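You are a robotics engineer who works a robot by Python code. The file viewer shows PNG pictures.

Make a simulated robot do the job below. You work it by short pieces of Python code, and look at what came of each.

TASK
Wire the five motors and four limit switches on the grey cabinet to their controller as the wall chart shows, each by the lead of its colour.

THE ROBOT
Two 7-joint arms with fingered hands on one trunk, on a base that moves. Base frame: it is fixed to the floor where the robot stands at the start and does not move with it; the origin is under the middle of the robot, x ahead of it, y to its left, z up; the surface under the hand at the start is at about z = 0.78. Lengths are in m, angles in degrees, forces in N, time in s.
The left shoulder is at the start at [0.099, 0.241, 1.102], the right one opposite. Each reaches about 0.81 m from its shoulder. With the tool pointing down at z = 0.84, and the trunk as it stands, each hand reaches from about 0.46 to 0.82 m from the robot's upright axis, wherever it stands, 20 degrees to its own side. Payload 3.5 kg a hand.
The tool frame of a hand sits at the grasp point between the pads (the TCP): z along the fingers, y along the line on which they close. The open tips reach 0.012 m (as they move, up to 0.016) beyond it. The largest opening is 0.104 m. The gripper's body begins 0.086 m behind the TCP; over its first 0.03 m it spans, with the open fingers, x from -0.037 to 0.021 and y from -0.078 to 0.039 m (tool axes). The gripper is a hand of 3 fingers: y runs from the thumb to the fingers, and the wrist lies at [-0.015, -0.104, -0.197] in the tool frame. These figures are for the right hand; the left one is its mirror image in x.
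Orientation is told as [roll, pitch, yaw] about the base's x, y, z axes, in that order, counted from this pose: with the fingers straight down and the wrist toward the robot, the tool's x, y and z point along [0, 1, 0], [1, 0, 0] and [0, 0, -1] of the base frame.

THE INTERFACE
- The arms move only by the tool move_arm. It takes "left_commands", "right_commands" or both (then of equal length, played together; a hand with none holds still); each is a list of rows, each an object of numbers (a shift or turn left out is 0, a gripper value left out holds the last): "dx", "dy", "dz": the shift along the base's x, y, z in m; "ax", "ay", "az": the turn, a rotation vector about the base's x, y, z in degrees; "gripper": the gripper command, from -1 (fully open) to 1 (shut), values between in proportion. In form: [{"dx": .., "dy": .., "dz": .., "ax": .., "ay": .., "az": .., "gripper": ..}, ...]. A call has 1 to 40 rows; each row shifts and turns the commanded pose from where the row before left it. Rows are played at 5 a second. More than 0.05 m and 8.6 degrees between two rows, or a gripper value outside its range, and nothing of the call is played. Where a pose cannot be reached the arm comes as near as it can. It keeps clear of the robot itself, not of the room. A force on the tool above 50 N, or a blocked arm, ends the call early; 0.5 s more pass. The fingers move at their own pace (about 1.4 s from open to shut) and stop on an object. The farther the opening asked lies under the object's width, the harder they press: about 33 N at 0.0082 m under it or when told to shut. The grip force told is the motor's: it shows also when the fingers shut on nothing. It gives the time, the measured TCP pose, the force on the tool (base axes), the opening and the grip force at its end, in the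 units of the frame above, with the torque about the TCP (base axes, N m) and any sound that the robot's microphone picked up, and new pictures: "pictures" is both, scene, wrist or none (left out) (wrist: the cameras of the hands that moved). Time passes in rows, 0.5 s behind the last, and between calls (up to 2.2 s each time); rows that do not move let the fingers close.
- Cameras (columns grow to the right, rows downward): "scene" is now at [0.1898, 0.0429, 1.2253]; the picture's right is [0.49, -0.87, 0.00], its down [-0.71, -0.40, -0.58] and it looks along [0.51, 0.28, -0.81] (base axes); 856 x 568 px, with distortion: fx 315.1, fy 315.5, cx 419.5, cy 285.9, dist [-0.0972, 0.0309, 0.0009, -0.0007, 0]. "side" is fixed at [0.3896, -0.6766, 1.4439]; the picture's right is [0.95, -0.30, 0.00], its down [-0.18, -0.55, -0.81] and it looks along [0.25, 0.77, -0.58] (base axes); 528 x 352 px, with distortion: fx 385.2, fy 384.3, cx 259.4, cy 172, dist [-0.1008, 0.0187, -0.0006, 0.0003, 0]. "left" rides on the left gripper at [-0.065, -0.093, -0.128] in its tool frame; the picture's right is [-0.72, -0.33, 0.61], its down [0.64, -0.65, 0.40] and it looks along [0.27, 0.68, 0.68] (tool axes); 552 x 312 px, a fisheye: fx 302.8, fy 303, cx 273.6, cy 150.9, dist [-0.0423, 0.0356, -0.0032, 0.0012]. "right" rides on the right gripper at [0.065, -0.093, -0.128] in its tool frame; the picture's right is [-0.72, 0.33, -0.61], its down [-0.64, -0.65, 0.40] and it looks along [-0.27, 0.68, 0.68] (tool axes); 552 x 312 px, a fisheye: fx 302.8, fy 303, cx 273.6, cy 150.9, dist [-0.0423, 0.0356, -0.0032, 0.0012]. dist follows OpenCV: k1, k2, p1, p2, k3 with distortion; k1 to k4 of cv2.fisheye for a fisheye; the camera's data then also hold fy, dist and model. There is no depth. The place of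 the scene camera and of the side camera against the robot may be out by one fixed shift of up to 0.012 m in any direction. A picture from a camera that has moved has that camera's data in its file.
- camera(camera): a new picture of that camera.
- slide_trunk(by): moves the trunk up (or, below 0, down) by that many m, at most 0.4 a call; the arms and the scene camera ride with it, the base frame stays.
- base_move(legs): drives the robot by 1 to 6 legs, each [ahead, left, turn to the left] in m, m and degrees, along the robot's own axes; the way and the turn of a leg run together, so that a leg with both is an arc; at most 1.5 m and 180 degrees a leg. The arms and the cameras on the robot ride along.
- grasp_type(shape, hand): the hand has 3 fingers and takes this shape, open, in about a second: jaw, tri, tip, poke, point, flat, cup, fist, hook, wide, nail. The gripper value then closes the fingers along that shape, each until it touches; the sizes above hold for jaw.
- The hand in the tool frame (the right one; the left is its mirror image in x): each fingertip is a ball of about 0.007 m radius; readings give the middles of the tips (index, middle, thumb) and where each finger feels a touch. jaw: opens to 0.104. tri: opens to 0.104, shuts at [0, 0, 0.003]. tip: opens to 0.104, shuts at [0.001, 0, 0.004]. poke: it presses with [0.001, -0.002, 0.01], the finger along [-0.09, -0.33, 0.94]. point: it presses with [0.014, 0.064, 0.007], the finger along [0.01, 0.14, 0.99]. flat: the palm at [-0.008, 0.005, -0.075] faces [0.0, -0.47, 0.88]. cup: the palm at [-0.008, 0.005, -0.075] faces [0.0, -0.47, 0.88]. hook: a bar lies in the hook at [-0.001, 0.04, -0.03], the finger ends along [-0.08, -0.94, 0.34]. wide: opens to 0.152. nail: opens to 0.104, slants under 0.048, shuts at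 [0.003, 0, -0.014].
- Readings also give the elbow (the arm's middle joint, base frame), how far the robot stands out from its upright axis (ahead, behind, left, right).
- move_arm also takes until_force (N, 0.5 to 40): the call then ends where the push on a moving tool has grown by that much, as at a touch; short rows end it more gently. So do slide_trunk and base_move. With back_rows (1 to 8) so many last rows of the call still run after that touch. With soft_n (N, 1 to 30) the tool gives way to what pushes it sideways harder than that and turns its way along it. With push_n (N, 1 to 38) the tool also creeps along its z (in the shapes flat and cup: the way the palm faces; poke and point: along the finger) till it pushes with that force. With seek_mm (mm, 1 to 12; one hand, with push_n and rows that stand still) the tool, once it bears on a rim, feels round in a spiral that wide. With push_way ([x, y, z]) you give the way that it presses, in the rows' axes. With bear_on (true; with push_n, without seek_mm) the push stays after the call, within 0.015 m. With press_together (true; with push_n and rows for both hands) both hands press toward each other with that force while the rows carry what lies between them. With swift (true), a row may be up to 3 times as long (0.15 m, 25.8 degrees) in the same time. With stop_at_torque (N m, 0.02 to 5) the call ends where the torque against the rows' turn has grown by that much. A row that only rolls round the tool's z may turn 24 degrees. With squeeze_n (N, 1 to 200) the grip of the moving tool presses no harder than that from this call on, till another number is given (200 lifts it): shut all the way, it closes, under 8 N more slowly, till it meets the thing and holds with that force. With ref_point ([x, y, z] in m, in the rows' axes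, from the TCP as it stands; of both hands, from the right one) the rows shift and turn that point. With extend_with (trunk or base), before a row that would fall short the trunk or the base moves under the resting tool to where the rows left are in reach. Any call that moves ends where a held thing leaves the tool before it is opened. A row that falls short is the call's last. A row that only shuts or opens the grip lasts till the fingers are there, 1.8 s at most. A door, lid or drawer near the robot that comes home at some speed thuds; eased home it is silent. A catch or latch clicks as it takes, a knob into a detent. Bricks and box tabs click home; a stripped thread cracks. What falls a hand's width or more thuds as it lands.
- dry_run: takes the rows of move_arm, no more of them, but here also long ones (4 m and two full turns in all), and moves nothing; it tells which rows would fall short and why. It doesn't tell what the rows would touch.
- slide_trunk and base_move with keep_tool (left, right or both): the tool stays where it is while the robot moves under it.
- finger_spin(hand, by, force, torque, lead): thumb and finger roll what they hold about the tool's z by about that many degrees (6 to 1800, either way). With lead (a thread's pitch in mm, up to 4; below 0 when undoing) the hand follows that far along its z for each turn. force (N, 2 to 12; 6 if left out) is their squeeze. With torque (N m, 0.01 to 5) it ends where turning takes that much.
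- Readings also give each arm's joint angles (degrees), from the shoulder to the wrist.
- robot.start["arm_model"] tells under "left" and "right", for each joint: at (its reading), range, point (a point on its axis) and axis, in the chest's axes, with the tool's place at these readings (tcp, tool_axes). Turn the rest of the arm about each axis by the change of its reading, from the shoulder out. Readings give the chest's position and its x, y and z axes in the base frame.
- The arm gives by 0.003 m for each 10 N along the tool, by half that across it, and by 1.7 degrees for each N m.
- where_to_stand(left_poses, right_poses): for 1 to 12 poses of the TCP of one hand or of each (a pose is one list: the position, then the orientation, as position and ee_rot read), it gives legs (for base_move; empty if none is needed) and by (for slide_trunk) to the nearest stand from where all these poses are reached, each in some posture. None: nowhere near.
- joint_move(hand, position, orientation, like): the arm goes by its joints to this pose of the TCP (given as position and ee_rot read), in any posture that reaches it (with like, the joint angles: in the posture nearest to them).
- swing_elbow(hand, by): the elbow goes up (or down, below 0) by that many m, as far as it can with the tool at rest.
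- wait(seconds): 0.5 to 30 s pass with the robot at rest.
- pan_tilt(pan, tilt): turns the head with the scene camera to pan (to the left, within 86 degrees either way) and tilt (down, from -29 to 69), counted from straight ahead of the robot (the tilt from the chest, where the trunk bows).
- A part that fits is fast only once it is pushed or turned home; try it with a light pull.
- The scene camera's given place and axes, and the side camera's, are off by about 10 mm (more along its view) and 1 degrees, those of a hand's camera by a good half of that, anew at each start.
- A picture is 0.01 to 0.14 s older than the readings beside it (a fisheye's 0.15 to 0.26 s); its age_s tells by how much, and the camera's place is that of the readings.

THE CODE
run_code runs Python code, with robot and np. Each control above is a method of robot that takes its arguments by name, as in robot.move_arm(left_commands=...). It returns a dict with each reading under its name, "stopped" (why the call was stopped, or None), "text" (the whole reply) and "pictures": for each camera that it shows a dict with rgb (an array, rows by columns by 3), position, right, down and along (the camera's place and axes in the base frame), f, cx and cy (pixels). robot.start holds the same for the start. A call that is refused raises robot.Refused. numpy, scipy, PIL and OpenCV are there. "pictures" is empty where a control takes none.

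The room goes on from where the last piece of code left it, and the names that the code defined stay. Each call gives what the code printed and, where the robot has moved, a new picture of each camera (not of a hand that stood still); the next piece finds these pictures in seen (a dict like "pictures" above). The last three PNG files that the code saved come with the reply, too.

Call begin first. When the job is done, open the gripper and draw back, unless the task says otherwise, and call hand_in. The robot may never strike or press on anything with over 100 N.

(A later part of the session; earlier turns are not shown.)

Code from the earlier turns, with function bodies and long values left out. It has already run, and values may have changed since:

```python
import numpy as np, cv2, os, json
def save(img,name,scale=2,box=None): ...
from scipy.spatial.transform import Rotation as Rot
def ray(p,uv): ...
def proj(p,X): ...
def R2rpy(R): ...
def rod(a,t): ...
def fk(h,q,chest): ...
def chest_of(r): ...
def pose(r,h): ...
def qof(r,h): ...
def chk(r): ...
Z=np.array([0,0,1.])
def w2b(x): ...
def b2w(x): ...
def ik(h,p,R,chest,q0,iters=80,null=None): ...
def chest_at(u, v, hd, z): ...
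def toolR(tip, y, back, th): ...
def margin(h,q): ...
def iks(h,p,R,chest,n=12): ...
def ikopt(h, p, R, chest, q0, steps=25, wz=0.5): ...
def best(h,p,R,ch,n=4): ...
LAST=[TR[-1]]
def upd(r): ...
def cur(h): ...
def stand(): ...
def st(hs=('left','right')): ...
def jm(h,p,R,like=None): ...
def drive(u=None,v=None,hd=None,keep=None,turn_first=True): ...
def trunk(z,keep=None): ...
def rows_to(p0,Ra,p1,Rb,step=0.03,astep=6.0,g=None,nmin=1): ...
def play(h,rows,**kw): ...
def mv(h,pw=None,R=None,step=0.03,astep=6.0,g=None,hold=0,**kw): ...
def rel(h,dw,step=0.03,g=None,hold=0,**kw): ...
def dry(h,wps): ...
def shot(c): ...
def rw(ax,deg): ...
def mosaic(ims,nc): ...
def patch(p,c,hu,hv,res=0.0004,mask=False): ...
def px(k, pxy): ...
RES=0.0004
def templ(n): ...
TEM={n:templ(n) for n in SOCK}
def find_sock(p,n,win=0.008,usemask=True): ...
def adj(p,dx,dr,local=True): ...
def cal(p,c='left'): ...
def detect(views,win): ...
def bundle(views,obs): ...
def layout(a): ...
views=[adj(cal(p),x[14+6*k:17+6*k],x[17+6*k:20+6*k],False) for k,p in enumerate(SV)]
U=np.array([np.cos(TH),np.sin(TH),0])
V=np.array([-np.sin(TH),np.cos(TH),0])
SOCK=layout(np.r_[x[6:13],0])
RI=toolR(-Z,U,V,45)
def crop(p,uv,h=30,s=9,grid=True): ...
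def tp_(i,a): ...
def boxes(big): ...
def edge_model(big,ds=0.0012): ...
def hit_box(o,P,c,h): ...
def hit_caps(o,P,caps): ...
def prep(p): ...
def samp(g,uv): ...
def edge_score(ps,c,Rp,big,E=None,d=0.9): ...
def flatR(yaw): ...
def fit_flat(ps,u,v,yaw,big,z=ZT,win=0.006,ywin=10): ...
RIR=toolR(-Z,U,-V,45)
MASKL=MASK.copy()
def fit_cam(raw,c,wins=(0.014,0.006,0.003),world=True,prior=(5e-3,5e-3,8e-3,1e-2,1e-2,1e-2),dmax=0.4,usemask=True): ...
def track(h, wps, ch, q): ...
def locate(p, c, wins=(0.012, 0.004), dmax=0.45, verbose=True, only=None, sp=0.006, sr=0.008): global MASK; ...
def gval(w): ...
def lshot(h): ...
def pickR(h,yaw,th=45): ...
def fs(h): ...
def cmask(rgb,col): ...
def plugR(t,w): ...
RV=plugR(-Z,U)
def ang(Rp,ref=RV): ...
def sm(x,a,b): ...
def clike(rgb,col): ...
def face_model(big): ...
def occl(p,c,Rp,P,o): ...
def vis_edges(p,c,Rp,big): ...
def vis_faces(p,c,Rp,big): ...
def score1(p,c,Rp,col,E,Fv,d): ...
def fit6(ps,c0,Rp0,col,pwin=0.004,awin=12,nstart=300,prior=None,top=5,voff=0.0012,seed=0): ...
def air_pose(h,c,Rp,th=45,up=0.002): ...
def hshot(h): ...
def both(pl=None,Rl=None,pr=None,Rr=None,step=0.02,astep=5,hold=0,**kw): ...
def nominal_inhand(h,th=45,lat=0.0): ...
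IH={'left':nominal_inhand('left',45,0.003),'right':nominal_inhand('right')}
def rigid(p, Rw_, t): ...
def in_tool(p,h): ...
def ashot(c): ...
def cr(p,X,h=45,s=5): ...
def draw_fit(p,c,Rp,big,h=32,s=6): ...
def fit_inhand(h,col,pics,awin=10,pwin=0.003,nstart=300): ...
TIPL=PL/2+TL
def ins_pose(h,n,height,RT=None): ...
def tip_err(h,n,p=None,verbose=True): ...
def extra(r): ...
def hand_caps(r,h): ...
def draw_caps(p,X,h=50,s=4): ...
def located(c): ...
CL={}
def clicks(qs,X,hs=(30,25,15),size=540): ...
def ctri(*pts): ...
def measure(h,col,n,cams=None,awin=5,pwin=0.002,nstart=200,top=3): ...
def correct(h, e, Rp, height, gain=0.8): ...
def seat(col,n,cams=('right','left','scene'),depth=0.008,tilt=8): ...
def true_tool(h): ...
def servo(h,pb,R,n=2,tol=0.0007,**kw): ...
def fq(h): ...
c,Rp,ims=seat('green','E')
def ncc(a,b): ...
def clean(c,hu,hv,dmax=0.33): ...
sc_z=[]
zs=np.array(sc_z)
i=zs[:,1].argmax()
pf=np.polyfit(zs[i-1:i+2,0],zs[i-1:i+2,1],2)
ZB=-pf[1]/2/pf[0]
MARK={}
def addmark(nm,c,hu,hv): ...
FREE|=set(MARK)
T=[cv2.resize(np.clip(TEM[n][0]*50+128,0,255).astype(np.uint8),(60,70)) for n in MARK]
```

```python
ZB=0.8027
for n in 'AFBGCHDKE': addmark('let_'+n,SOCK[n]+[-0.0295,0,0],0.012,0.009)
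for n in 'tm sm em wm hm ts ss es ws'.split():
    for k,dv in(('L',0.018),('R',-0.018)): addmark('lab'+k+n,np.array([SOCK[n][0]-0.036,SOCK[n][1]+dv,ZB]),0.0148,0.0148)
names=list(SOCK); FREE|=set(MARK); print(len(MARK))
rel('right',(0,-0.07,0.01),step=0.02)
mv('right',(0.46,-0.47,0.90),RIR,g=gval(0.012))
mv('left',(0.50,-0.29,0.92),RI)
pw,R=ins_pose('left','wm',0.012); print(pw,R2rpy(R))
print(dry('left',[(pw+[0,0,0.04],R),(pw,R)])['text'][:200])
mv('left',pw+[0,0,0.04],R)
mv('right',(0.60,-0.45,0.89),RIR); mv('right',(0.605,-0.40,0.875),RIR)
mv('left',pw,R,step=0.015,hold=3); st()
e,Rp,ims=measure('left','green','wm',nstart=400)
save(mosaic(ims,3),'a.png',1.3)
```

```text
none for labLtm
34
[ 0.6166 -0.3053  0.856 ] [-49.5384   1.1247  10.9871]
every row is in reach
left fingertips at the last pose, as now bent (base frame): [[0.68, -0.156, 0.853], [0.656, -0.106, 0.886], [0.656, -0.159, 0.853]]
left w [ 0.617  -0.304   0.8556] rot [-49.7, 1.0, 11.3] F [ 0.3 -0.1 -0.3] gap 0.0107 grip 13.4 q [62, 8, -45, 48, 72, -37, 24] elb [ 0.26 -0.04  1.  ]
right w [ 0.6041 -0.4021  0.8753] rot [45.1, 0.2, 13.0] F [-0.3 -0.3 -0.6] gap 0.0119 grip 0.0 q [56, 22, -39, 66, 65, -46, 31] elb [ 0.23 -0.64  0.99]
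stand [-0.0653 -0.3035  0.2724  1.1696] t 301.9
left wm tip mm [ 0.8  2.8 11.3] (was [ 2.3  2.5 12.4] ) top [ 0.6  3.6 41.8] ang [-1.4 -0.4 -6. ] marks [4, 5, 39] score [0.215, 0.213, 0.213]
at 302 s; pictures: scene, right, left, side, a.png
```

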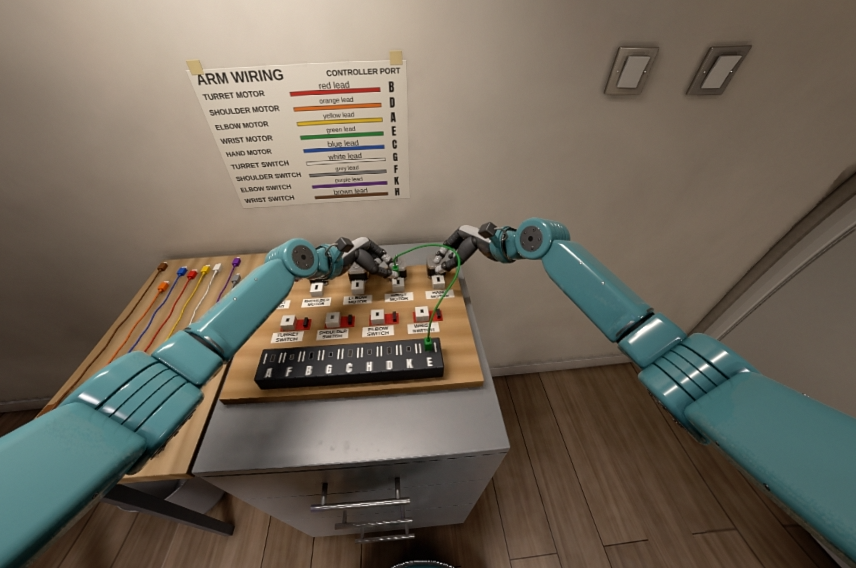

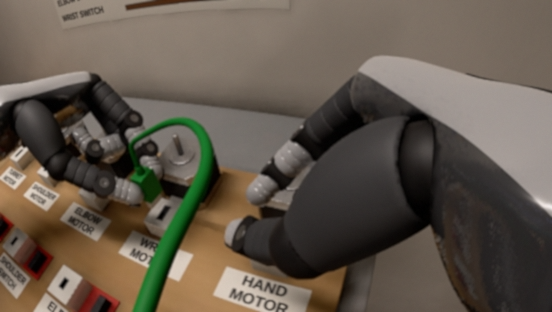

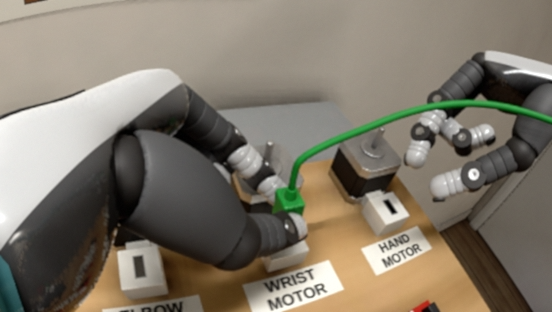

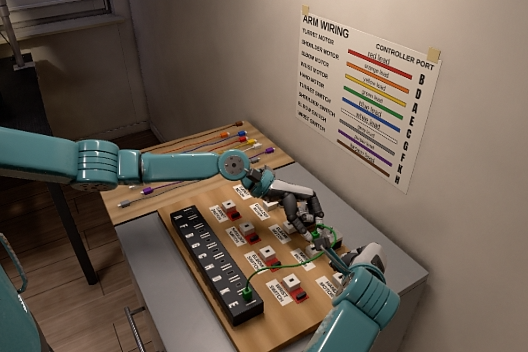

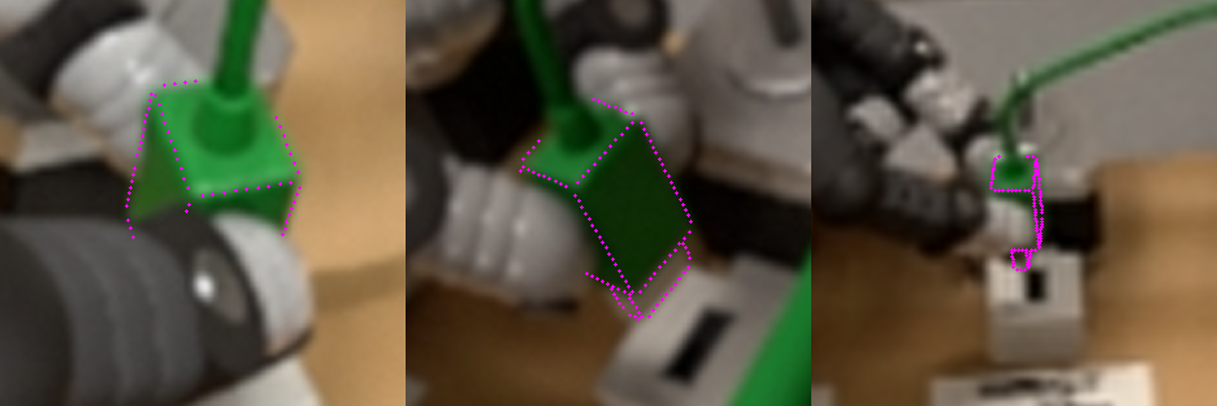

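```python
correct('left',e,Rp,0.004)
e,Rp,ims=measure('left','green','wm')
correct('left',e,Rp,0.003,gain=0.5)
e,Rp,ims=measure('left','green','wm')
rel('left',(-e[0]*0.7,-e[1]*0.7,0),hold=1)
z0=b2w(cur('left')[0])[2]
r=rel('left',(0,0,-0.016),step=0.0015,until_force=3.0); fq('left'); print('went',b2w(cur('left')[0])[2]-z0)
e,Rp,ims2=measure('left','green','wm')
save(mosaic(ims+ims2,3),'a.png',1.0)
```

```text
left wm tip mm [-1.2  0.1  4.2] (was [-3.  -1.9  2. ] ) top [-0.4  0.3 34.7] ang [-0.3  1.5 -2. ] marks [3, 6, 40] score [0.178, 0.167, 0.166]
left wm tip mm [-1.4  3.   3.5] (was [-0.4  0.1  4.9] ) top [-0.2  0.5 33.8] ang [ 4.7  2.6 -4.7] marks [3, 6, 40] score [0.143, 0.141, 0.14]
STOPPED: stopped in row 4 (left hand): the force on the tool changed by as much as was asked; the commanded pose now lies on the row's line, as far along as the tool got
[ 0.616  -0.3098  0.8443] F [ 0.3 -0.6 -0.4] gap 0.0107 grip 19.4 x -0.0052 0.0016 ["stopped in row 4 (left hand): the force on the tool changed by as much as was asked; the commanded pose now lies on the row's line, as far along as the tool got"]
went -0.0023999999999999577
left wm tip mm [ 4.9 -1.9  1.8] (was [ 0.5  3.8 -0.3] ) top [-0.7 -1.8 31.8] ang [  0.5 -10.4  -7.2] marks [3, 6, 39] score [0.132, 0.008, -0.005]
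at 307 s; pictures: scene, left, side, a.png
```

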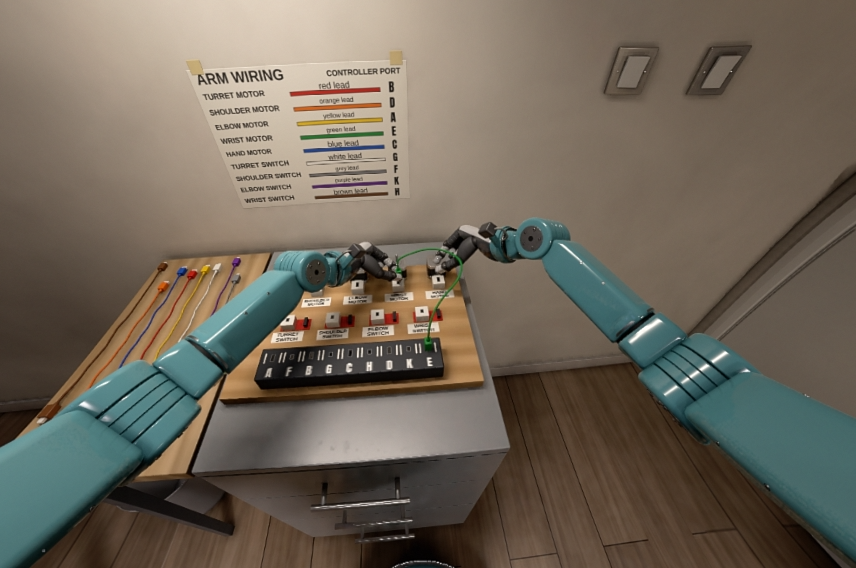

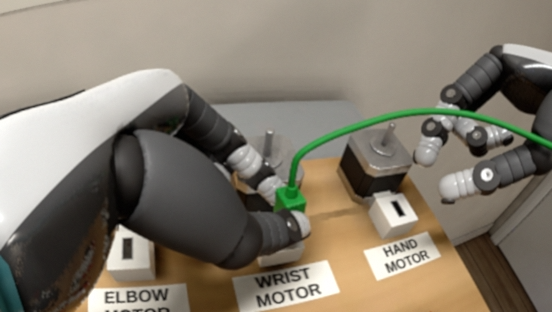

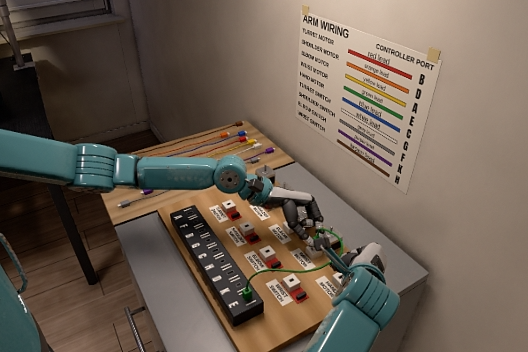

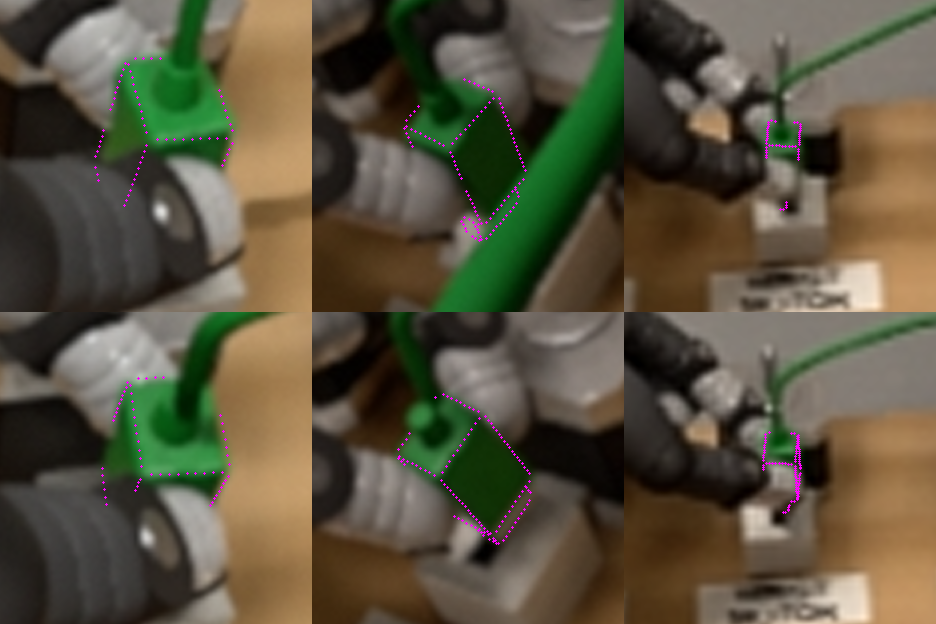

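```python
play('left',[{'gripper':1.0,'dz':0.003},{'dx':0.},{'dx':0.}],squeeze_n=12); fq('left')
for i in range(3): upd(robot.wait(seconds=1.0)); fq('left')
e,Rp,ims=measure('left','green','wm',awin=12,pwin=0.003,nstart=600,top=4)
save(mosaic(ims,3),'a.png',1.0)
```

```text
[ 0.6167 -0.3101  0.848 ] F [-0.2 -0.2 -0.1] gap 0.0115 grip 6.1 x -0.0008 -0.0014 
[ 0.6167 -0.3102  0.848 ] F [ 0.2  0.  -0.1] gap 0.0107 grip 5.1 x -0.0003 -0.0015 
[ 0.6167 -0.3102  0.848 ] F [ 0.1 -0.2  0.1] gap 0.0107 grip 4.9 x -0.0003 -0.0001 
[ 0.6167 -0.3102  0.848 ] F [-0.1  0.2  0.2] gap 0.0107 grip 5.7 x -0.0003 0.0011 
left wm tip mm [ 1.7 -1.   3.5] (was [ 6.4 -3.6  5.7] ) top [-0.2 -1.6 34. ] ang [ 1.3 -3.5 -3.2] marks [2, 6, 40] score [0.255, 0.247, 0.246, 0.236]
at 311 s; pictures: scene, side, a.png
```

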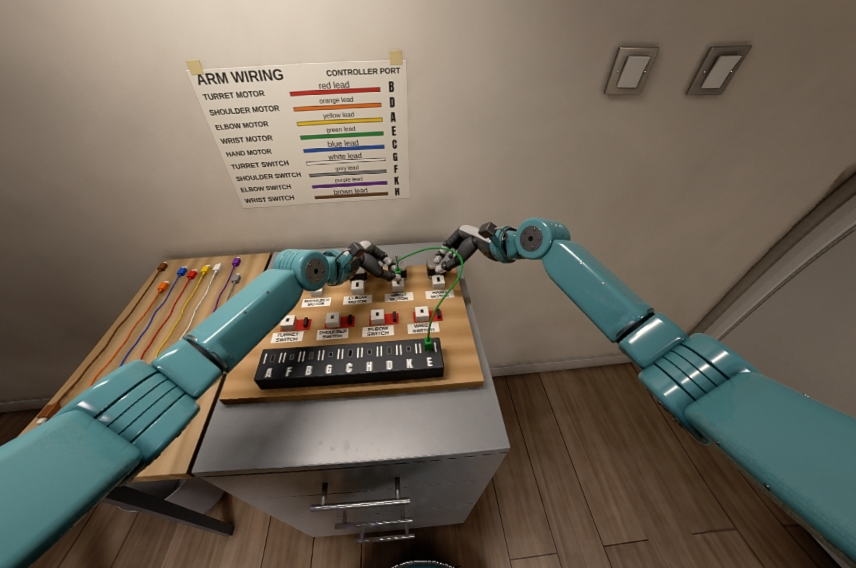

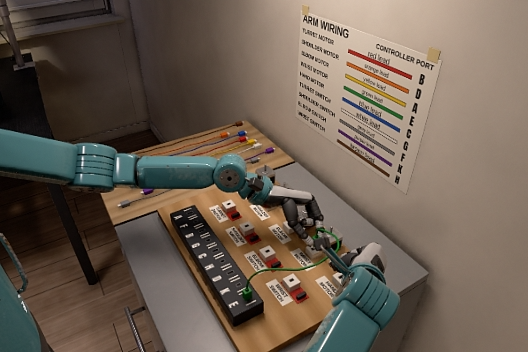

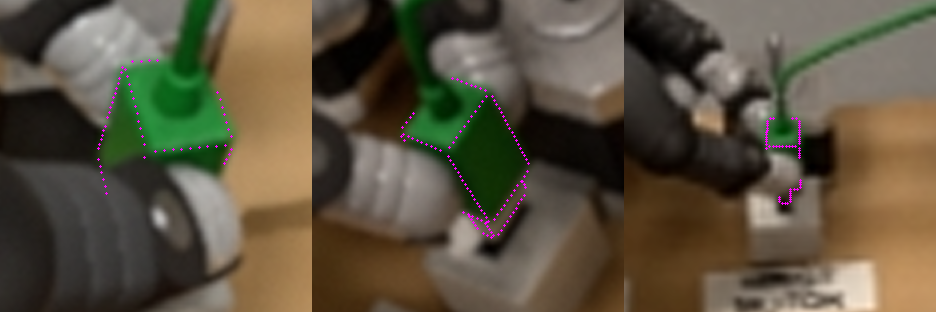

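```python
correct('left',e,Rp,0.003,gain=0.7)
e,Rp,ims=measure('left','green','wm')
rel('left',(-e[0]*0.8,-e[1]*0.8,0),hold=1)
z0=b2w(cur('left')[0])[2]
r=rel('left',(0,0,-0.016),step=0.0015,until_force=2.5); fq('left'); print('went',b2w(cur('left')[0])[2]-z0)
e,Rp,ims2=measure('left','green','wm')
save(mosaic(ims+ims2,3),'a.png',1.0)
```

```text
left wm tip mm [0.4 0.4 2.3] (was [-0.6  0.   2.7] ) top [-0.1  0.6 32.8] ang [-0.5 -0.9 -0.3] marks [3, 6, 40] score [0.268, 0.268, 0.268]
STOPPED: stopped in row 4 (left hand): the force on the tool changed by as much as was asked; the commanded pose now lies on the row's line, as far along as the tool got
[ 0.6149 -0.3094  0.8452] F [-1.5 -0.4  0.2] gap 0.0096 grip 7.6 x -0.0003 0.0003 ["stopped in row 4 (left hand): the force on the tool changed by as much as was asked; the commanded pose now lies on the row's line, as far along as the tool got"]
went -0.0014000000000000679
left wm tip mm [-0.1 -0.2  1.3] (was [-0.2  0.5  1. ] ) top [-0.2 -0.4 31.8] ang [ 0.5 -0.3 -1.5] marks [3, 6, 39] score [0.26, 0.252, 0.246]
at 314 s; pictures: scene, side, a.png
```

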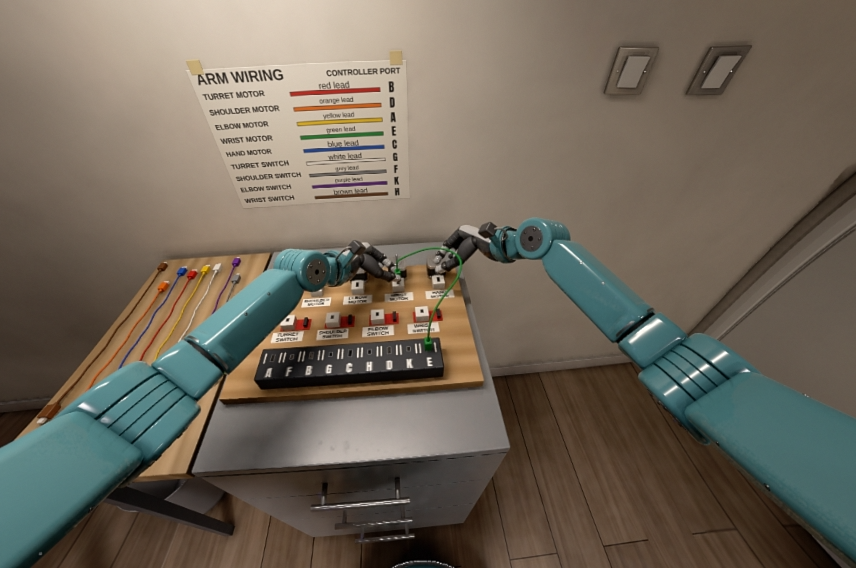

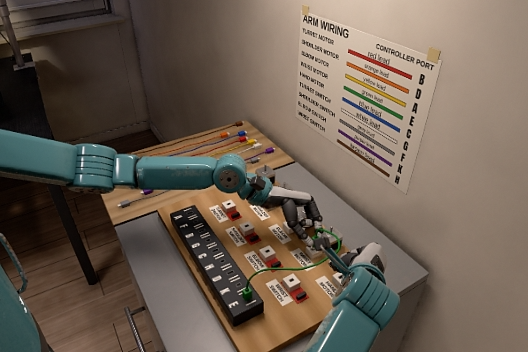

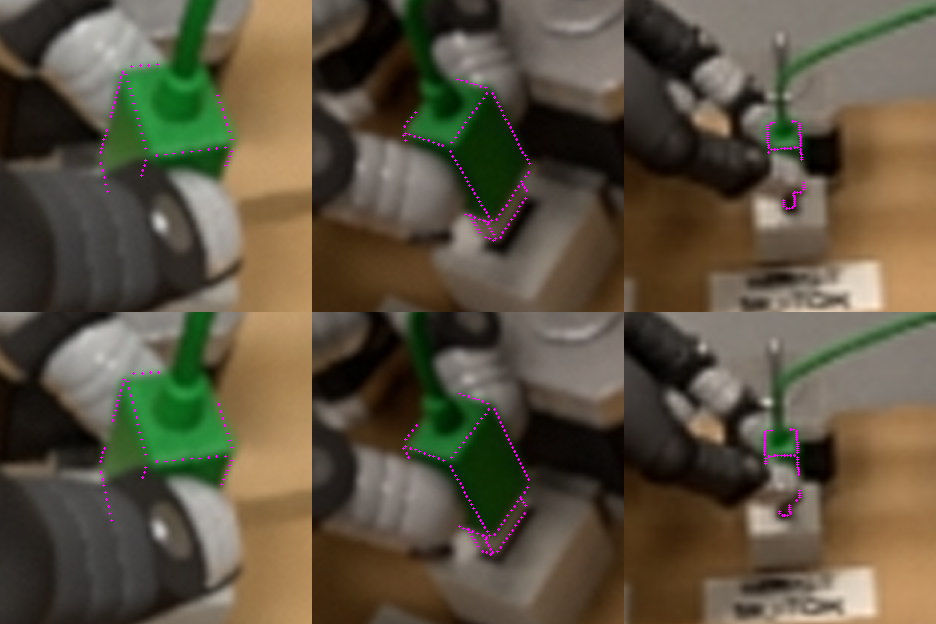

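```python
fs('left')
ks=[4,5,10]
vs=[views[k] for k in ks]
save(clicks(vs,w2b((0.665,-0.4028,0.835)),(45,45,45)),'a.png',1)
X=w2b(SOCK['wm']+[0.02,0,0.025]); save(np.hstack([cr(ashot('right'),X,54,5),cr(ashot('side'),X,18,15)]),'b.png',1)
```

```text
left p [ 0.6149 -0.3094  0.8452] F [-1.5 -0.4  0.2] gap 0.0096 grip 7.6 tips [-0.0003, 0.012, 0.0039] [0.0003, -0.0127, 0.0029] touch [[0.0002, 0.0107, 0.0036], None, [0.0004, -0.0055, 0.0032]]
at 314 s; pictures: a.png, b.png
```

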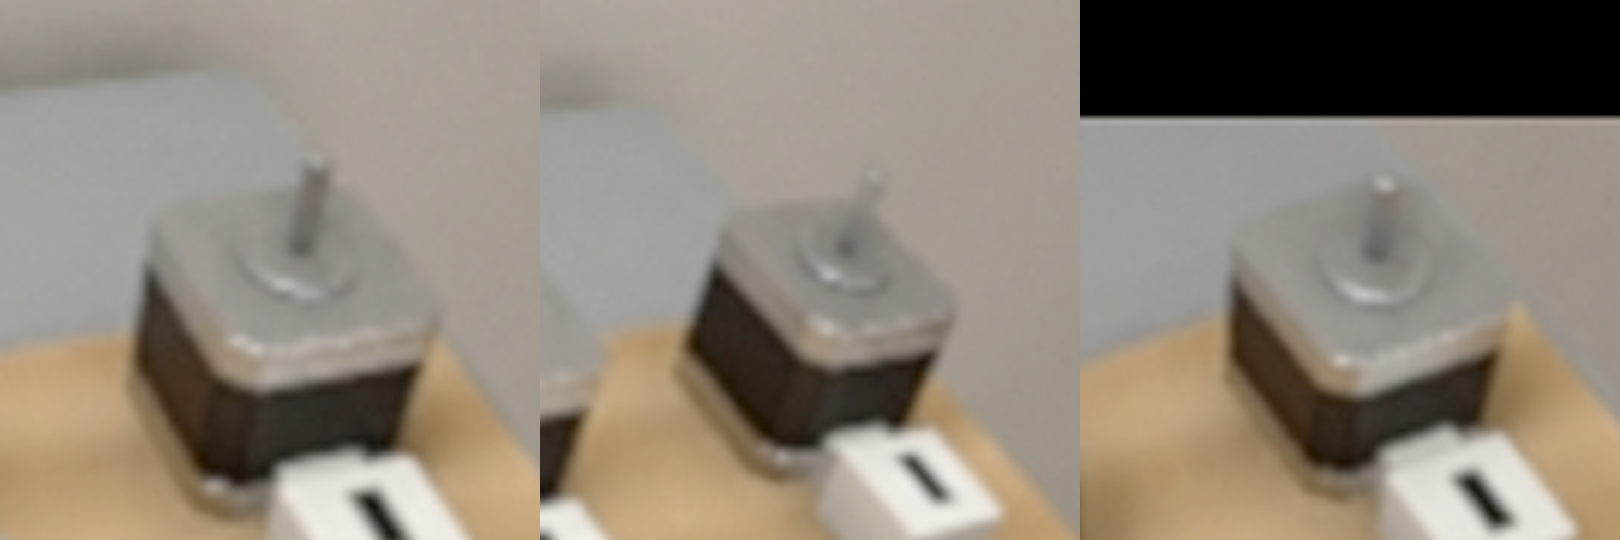

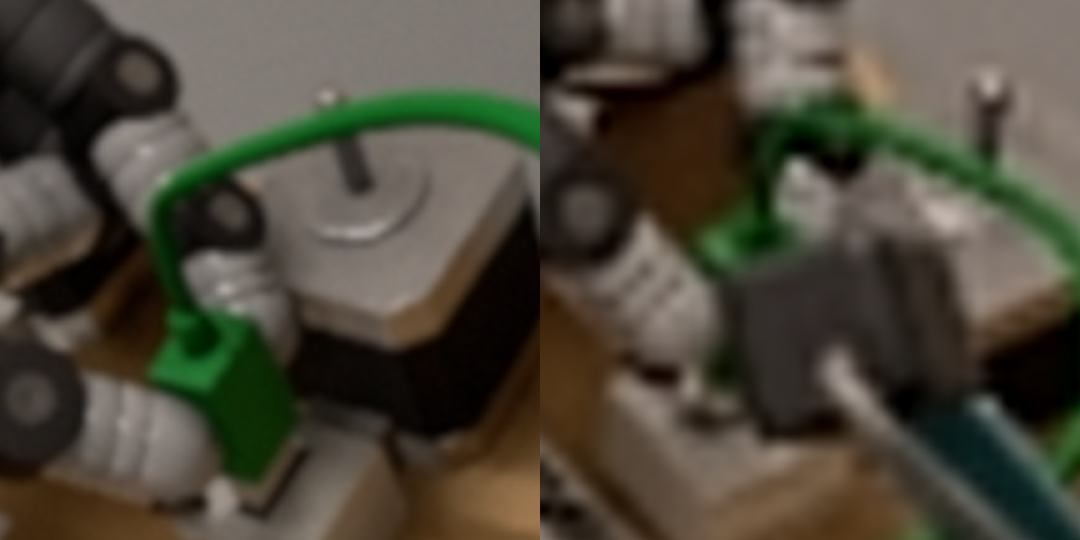

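```python
for nm,pts in dict(frontL=[(254,352),(826,331),(1350,364)],frontR=[(420,322),(944,315),(1500,312)],shaft=[(316,162),(875,176),(1385,182)],base=[(302,252),(846,252),(1378,254)]).items():
    X,res=ctri(*pts); print(nm,((X-SOCK['hm'])*1000).round(1),X[2],res)
```

```text
frontL [25.4 15.5 18.1] 0.8390215016306051 [array([-0.2, -0.2]), array([0.3, 0.5]), array([-0.2, -0.4])]
frontR [ 24.5 -16.4  19.2] 0.8401093115595524 [array([ 0.4, -0.1]), array([0., 0.]), array([-0.4,  0.1])]
shaft [41.6  0.5 42.9] 0.8637877214280261 [array([ 0.2, -0.1]), array([-0.,  0.]), array([-0.1,  0.1])]
base [43.2 -1.6 22.6] 0.8435445996275901 [array([ 0.1, -0.2]), array([0. , 0.2]), array([-0.1,  0. ])]
at 314 s; pictures: none, as the robot has not moved
```

```python
def correct(h,e,Rp,height,gain=0.8,RT=None):
    rv=Rot.from_matrix((RV if RT is None else RT)@Rp.T).as_rotvec()*gain; tp,tR=cur(h); c,Rq=IH[h]; tip=tR@(c+Rq[:,0]*TIPL)
    D=Rot.from_rotvec(rv).as_matrix(); d=w2b([-e[0],-e[1],height-e[2]])+tip-D@tip
    return play(h,rows_to(np.zeros(3),np.eye(3),d,D,0.004,3)+[{'dx':0.}]*2)
RT=rw(V,-8)@RV
correct('left',e,Rp,0.0035,gain=1,RT=RT); fq('left')
e,Rp,ims=measure('left','green','wm')
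rel('left',(-e[0]*0.8,-e[1]*0.8,0),hold=1)
z0=b2w(cur('left')[0])[2]
r=rel('left',(0.0005,0,-0.014),step=0.0015,until_force=2.5); fq('left'); print('went',b2w(cur('left')[0])[2]-z0)
e,Rp,ims2=measure('left','green','wm')
save(mosaic(ims+ims2,3),'a.png',1.0)
```

```text
[ 0.6138 -0.3086  0.8478] F [-0.1 -0.4  0.4] gap 0.0098 grip 5.7 x -0.0003 0.0003 
left wm tip mm [-0.6  0.9  3.2] (was [0.1 0.3 2.1] ) top [-3.9  1.  33.5] ang [-0.3 -6.3  1.9] marks [2, 5, 38] score [0.218, 0.215, 0.213]
STOPPED: stopped in row 6 (left hand): the force on the tool changed by as much as was asked; the commanded pose now lies on the row's line, as far along as the tool got
[ 0.6124 -0.3087  0.8425] F [-0.2 -0.4  0.8] gap 0.0102 grip 7.1 x -0.001 0.0003 ["stopped in row 6 (left hand): the force on the tool changed by as much as was asked; the commanded pose now lies on the row's line, as far along as the tool got"]
went -0.0036999999999999256
left wm tip mm [ 0.8 -0.2 -0.6] (was [ 0.1 -0.4 -1. ] ) top [-2.7 -0.  29.7] ang [-0.3 -6.6 -0.9] marks [3, 3, 38] score [0.184, 0.184, 0.184]
at 318 s; pictures: scene, left, side, a.png
```

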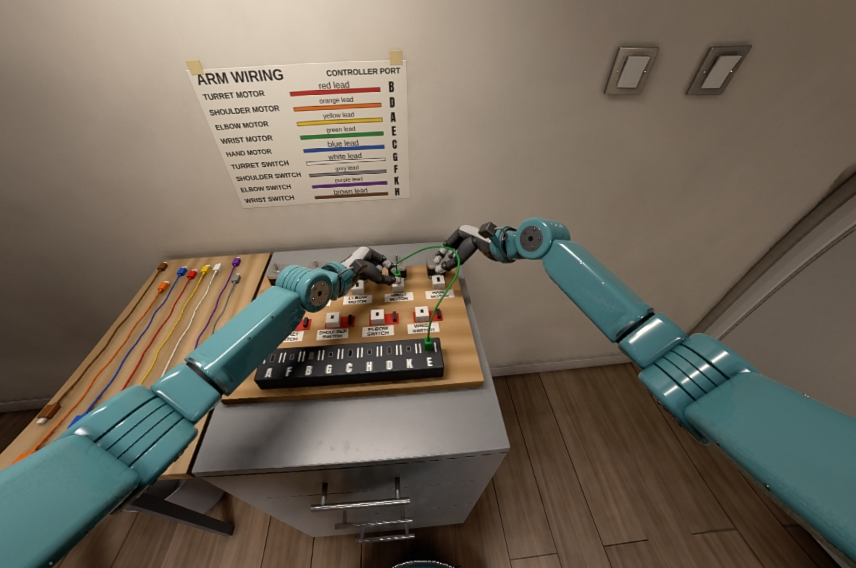

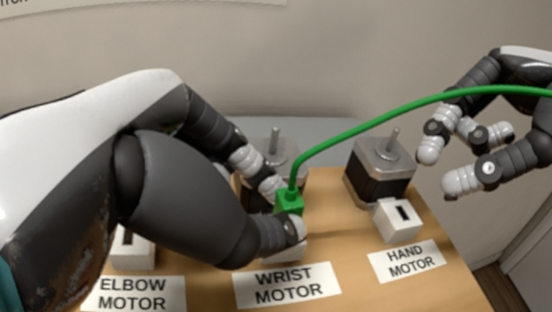

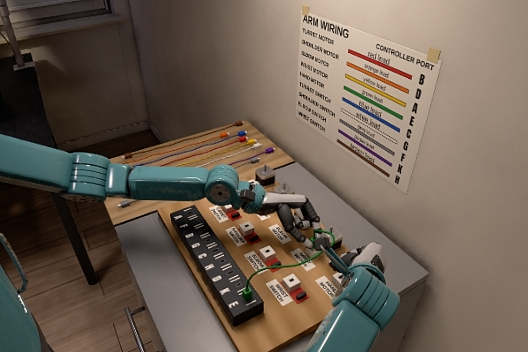

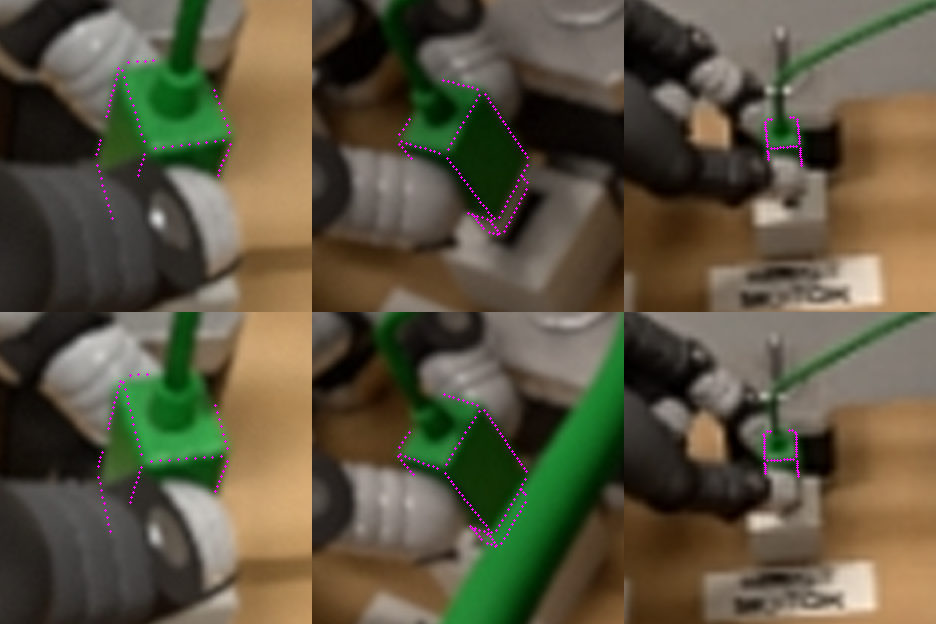

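```python
def Fw(h): r=LAST[0]; return b2w(r.get(h+'_mean force',r[h+'_contact_force']))
def wig(h,a=0.0012,dz=0.0):
    pts=[(0,0),(-a,0),(0,a),(a,0),(0,-a),(-a,0),(0,0)]
    rows=[]
    for (u0,v0),(u1,v1) in zip(pts[:-1],pts[1:]):
        d=w2b([u1-u0,v1-v0,dz/6]); rows+=[dict(dx=float(d[0]),dy=float(d[1]),dz=float(d[2])),{'dx':0.}]
    return play(h,rows+[{'dx':0.}]*2)
rel('left',(-0.0005,0,0),hold=1)
for i in range(7):
    if Fw('left')[2]<2: rel('left',(0,0,-0.0012),hold=3)
    else: wig('left')
    fq('left')
e,Rp,ims2=measure('left','green','wm')
save(mosaic(ims2,3),'a.png',1.0)
```

```text
[ 0.611  -0.3092  0.8425] F [0.6 0.5 2.4] gap 0.011 grip 12.1 x -0.001 -0.0003 
[ 0.6104 -0.3092  0.8423] F [1.  0.5 3.7] gap 0.0109 grip 11.9 x -0.0001 -0.0003 
[ 0.6112 -0.3095  0.8421] F [-0.5  0.9  4.6] gap 0.0111 grip 12.6 x -0.0001 -0.0003 
[ 0.6115 -0.3103  0.8425] F [-0.6  0.2  4.3] gap 0.0112 grip 11.8 x -0.0001 0.001 
[ 0.6114 -0.3104  0.8425] F [-0.2  0.4  4. ] gap 0.0111 grip 12.0 x -0.0001 -0.0007 
[ 0.6111 -0.3081  0.8429] F [0.8 0.4 2.8] gap 0.0111 grip 12.2 x -0.0001 0.0012 
[ 0.6117 -0.3079  0.8426] F [0.5 0.6 2.9] gap 0.0111 grip 12.1 x -0.0001 -0.001 
left wm tip mm [-0.7 -2.1 -0.4] (was [-1.1  1.  -0.4] ) top [-3.9  1.4 29.8] ang [-6.7 -5.9  4.6] marks [3, 5, 37] score [0.155, 0.123, 0.109]
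at 337 s; pictures: scene, side, a.png
```

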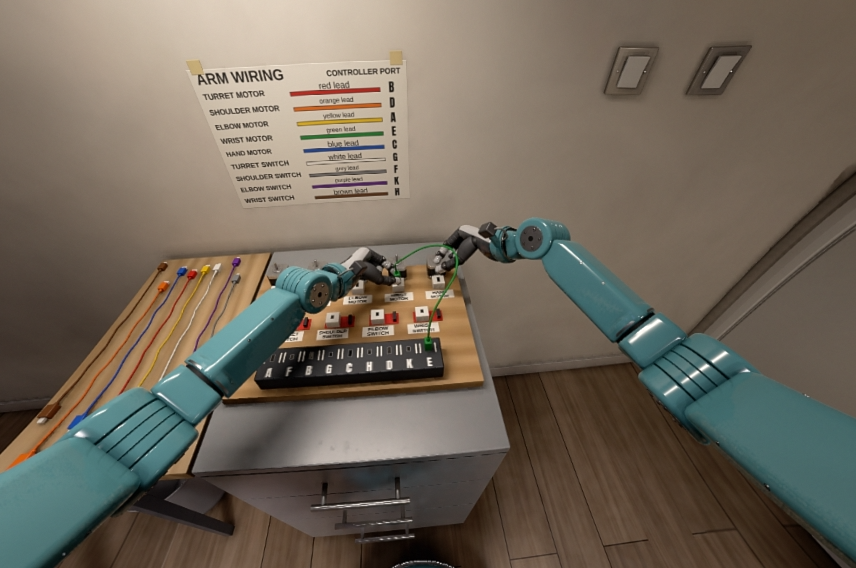

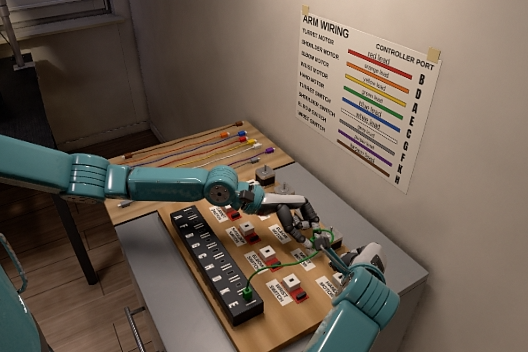

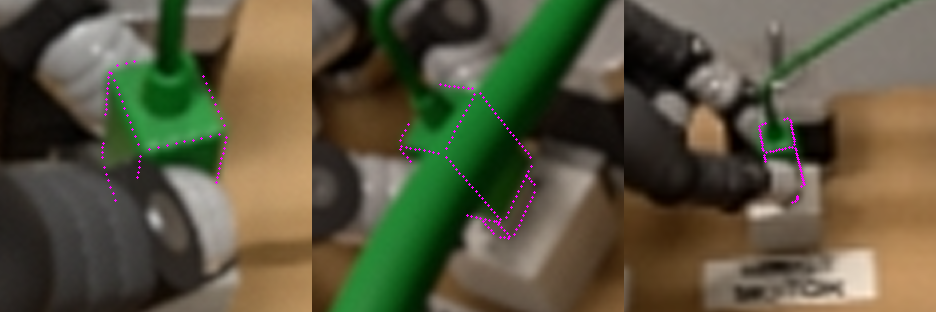

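```python
play('left',[{'gripper':1.0}],squeeze_n=10)
rel('left',(0,0,0.006),step=0.003,hold=2)
mv('right',(0.635,-0.415,0.895),rw(Z,28)@toolR(-Z,U,-V,30),hold=3)
e,Rp,ims=measure('left','green','wm',awin=10,nstart=500)
save(clicks(CL['qs'],w2b(SOCK['wm']+[0,0,0.01]),(45,27,18)),'a.png',1)
# slot size from the survey
for n in('wm','es','C','G'):
    L=clean(SOCK[n],0.012,0.008); m=np.mean(L[:3],0); r_=m[m.shape[0]//2-3:m.shape[0]//2+4].mean(0); c_=m[:,m.shape[1]//2-2:m.shape[1]//2+3].mean(1)
    if len(n)==2: print(n,'slot',np.sum(np.clip((r_[:4].mean()-r_)/(r_[:4].mean()-r_.min()),0,1))*0.4,np.sum(np.clip((c_[:4].mean()-c_)/(c_[:4].mean()-c_.min()),0,1))*0.4)
    else: print(n,r_.round().astype(int))
```

```text
!! off by [-0.0152  0.0053 -0.0102] 14.9
left wm tip mm [-0.1 -1.2  3.8] (was [ 0.1 -3.8  4.8] ) top [-4.7 -0.2 33.9] ang [-2.2 -8.5  1.7] marks [3, 3, 39] score [0.263, 0.262, 0.26]
wm slot 5.2789755 12.804504
es slot 4.962922 7.798562
C [ 77  77  77  77  77  76  76  77  80  87  97 108 112 106  92  74  56  42  33  28  25  24  26  32  41  57  78  97 109 111 104  93  84  77  75  74  74  74  74
  74  74]
G [ 79  79  79  79  78  78  78  78  80  86  99 115 127 130 121 107  92  80  70  64  61  61  64  71  81  95 110 123 129 124 111  95  85  79  77  77  78  78  78
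  78  78]
at 339 s; pictures: scene, right, left, side, a.png
```

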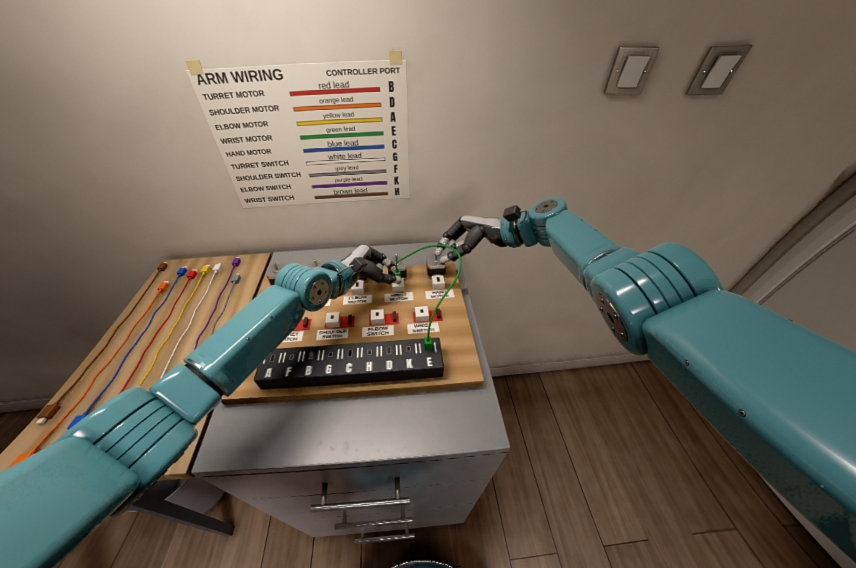

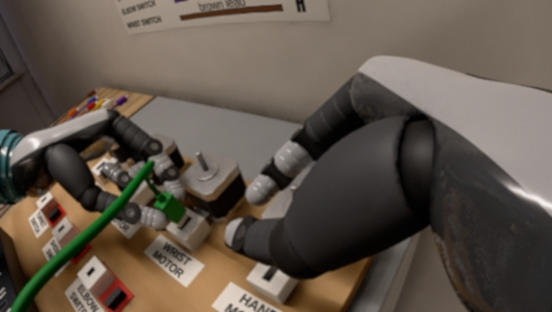

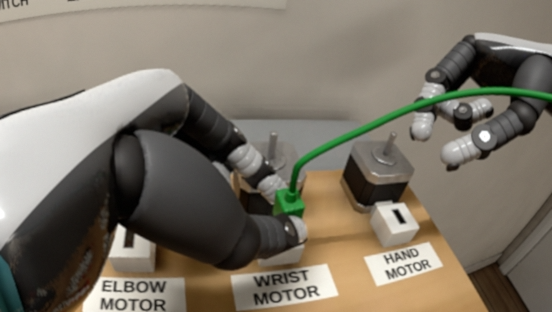

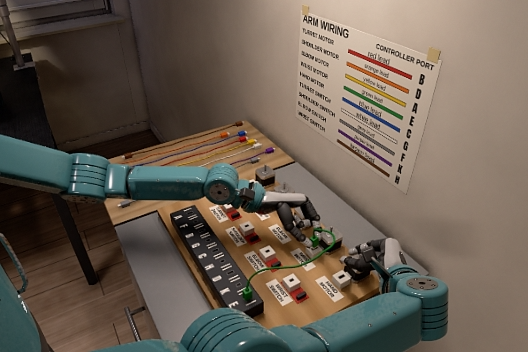

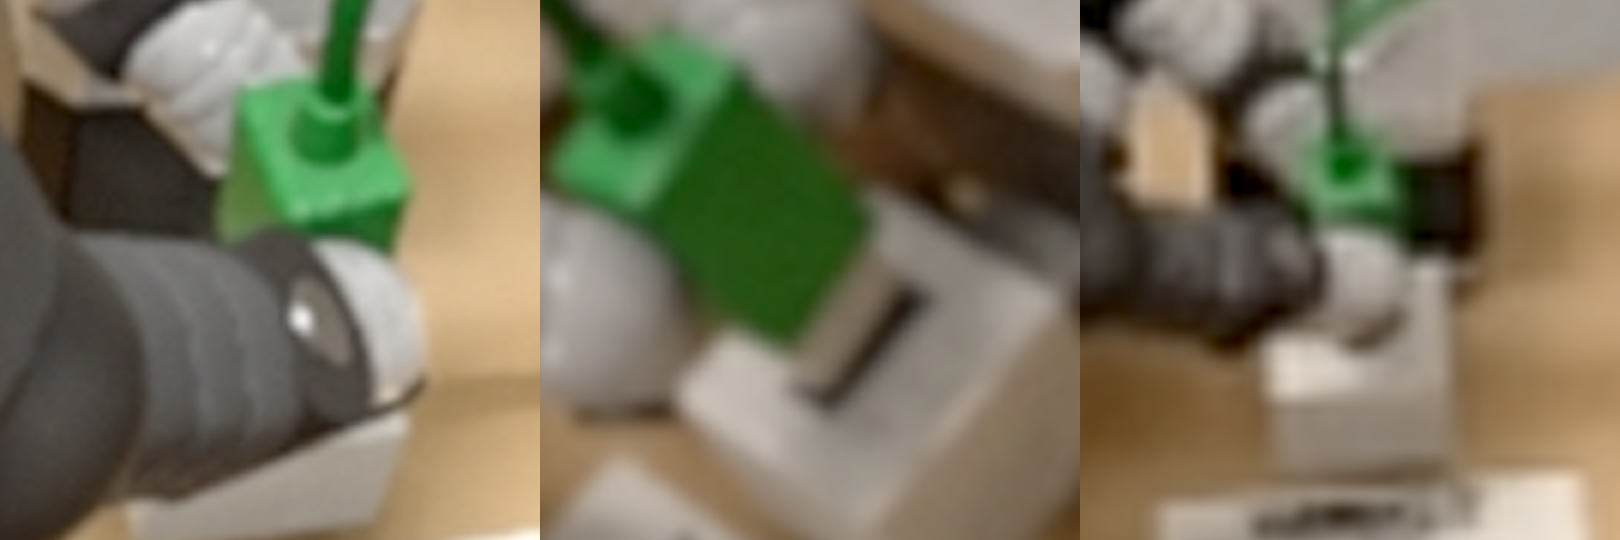

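```python
mv('right',(0.615,-0.41,0.89),rw(Z,12)@toolR(-Z,U,-V,35),hold=2); mv('right',(0.615,-0.41,0.89),rw(Z,12)@toolR(-Z,U,-V,35),hold=2); st(['right'])
def tap(h,depth,f=2.0):
    z0=cur(h)[0][2]; r=robot.move_arm(**{h+'_commands':rows_to(np.zeros(3),np.eye(3),-Z*depth,np.eye(3),0.001)},until_force=f); LAST[0]=r
    return z0-cur(h)[0][2],bool(r['stopped'])
def peck(h,col,n,offs,RT=None,cams=None,hover=0.0025,need=0.003):
    for k,(du,dv) in enumerate(offs):
        e,Rp,ims=measure(h,col,n,cams=cams,nstart=100,top=2)
        for j in range(2):
            er=e-[du*1e-3,dv*1e-3,0]; a=np.degrees(Rot.from_matrix((RV if RT is None else RT)@Rp.T).magnitude())
            if np.abs(er[:2]).max()<0.0005 and a<3: break
            correct(h,er,Rp,hover,gain=0.7 if a>=3 else 0,RT=RT); e,Rp,ims=measure(h,col,n,cams=cams,nstart=100,top=2)
        d,stp=tap(h,e[2]+0.0075); F=Fw(h)
        e2,Rp,ims=measure(h,col,n,cams=cams,nstart=150,top=2); print('  tap',k,(du,dv),'went %.1f'%(d*1e3),'stopped',stp,'F',F.round(1))
        if e2[2]<-need and d>e[2]+0.002: return True,e2,Rp,ims
        rel(h,(0,0,hover-e2[2]+0.001),step=0.003,hold=2)
    return False,e2,Rp,ims
RT=rw(V,-6)@RV
ok,e,Rp,ims=peck('left','green','wm',[(0,0),(0,0.7),(0,-0.7),(-0.8,0)],RT); print(ok)
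save(mosaic(ims,3),'a.png',1.0)
```

```text
right w [ 0.6136 -0.411   0.8896] rot [55.1, 0.3, 25.2] F [-0.3  0.9  0. ] gap 0.0119 grip 0.1 q [66, 15, -33, 36, 94, -57, -6] elb [ 0.27 -0.61  1.03]
stand [-0.0653 -0.3036  0.2724  1.1704] t 341.3
left wm tip mm [-1.  -1.5  3.5] (was [ 0.  -1.4  3.6] ) top [-3.6 -0.5 33.8] ang [-2.1 -4.9  2.3] marks [3, 1, 38] score [0.279, 0.272]
left wm tip mm [ 0.2 -0.7  2.4] (was [1.2 0.5 1.3] ) top [-2.8  0.3 32.7] ang [-2.  -5.6  2.3] marks [3, 2, 38] score [0.249, 0.248]
left wm tip mm [-0.4  0.1  1.7] (was [-1.3 -0.3  2.9] ) top [-3.4  0.2 32. ] ang [-0.2 -5.5  0.7] marks [4, 1, 38] score [0.268, 0.264]
left wm tip mm [ 0.9  0.4 -1.7] (was [-0.4  1.4 -4.3] ) top [-2.8  1.7 28.6] ang [-2.5 -7.  -0.2] marks [4, 2, 38] score [0.215, 0.199]
  tap 0 (0, 0) went 4.3 stopped True F [ 1.   0.1 -0.2]
left wm tip mm [-0.3  1.1  3.2] (was [ 1.5 -0.4  4.5] ) top [-3.1  1.2 33.6] ang [-0.1 -5.4 -2.1] marks [4, 3, 38] score [0.284, 0.269]
left wm tip mm [ 0.2  1.5 -1.8] (was [-0.   0.2 -0.9] ) top [-3.3  0.5 28.5] ang [ 1.9 -6.5 -2.4] marks [4, 1, 38] score [0.283, 0.282]
  tap 1 (0, 0.7) went 5.4 stopped True F [ 0.1 -0.6  1.6]
left wm tip mm [0.5 1.5 1.9] (was [-1.1  1.7  1.8] ) top [-4.   0.8 32. ] ang [ 1.7 -8.5 -5. ] marks [4, 3, 38] score [0.235, 0.235]
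left wm tip mm [ 1.3 -0.2  2.8] (was [1.2 0.8 3.3] ) top [-2.7 -0.7 33. ] ang [ 0.9 -7.5 -0.9] marks [3, 1, 37] score [0.261, 0.26]
left wm tip mm [-1.4 -3.   4.2] (was [-0.7 -1.8  1.7] ) top [-4.2 -1.5 34.5] ang [-3.1 -5.2  3.1] marks [3, 1, 38] score [0.22, 0.216]
left wm tip mm [-1.7 -1.8 -0.8] (was [-1.3 -2.6  1.1] ) top [-3.9 -1.4 29.6] ang [-0.8 -4.3  1.9] marks [4, 2, 38] score [0.241, 0.24]
  tap 2 (0, -0.7) went 2.5 stopped True F [-0.1  0.1  1.6]
left wm tip mm [-1.6 -1.8  3.2] (was [-2.7 -1.   2.7] ) top [-5.3 -1.  33.5] ang [-1.5 -6.8  1.6] marks [4, 1, 38] score [0.269, 0.269]
left wm tip mm [-0.   0.9  1.7] (was [ 1.2 -2.1  2.5] ) top [-3.2  0.4 32.1] ang [ 0.9 -6.  -0.2] marks [3, 1, 37] score [0.236, 0.235]
left wm tip mm [-0.8 -2.5  4.5] (was [-2.8  1.5  0.6] ) top [-4.6 -0.8 34.7] ang [-3.5 -7.   2.8] marks [3, 1, 38] score [0.158, 0.154]
left wm tip mm [-1.6 -3.3  0.3] (was [-0.6 -2.1  2.3] ) top [-4.2  0.3 30.5] ang [-6.8 -4.7  3.3] marks [4, 1, 38] score [0.187, 0.179]
  tap 3 (-0.8, 0) went 2.1 stopped True F [-0.2 -0.8  1.3]
False
at 358 s; pictures: scene, right, side, a.png
```

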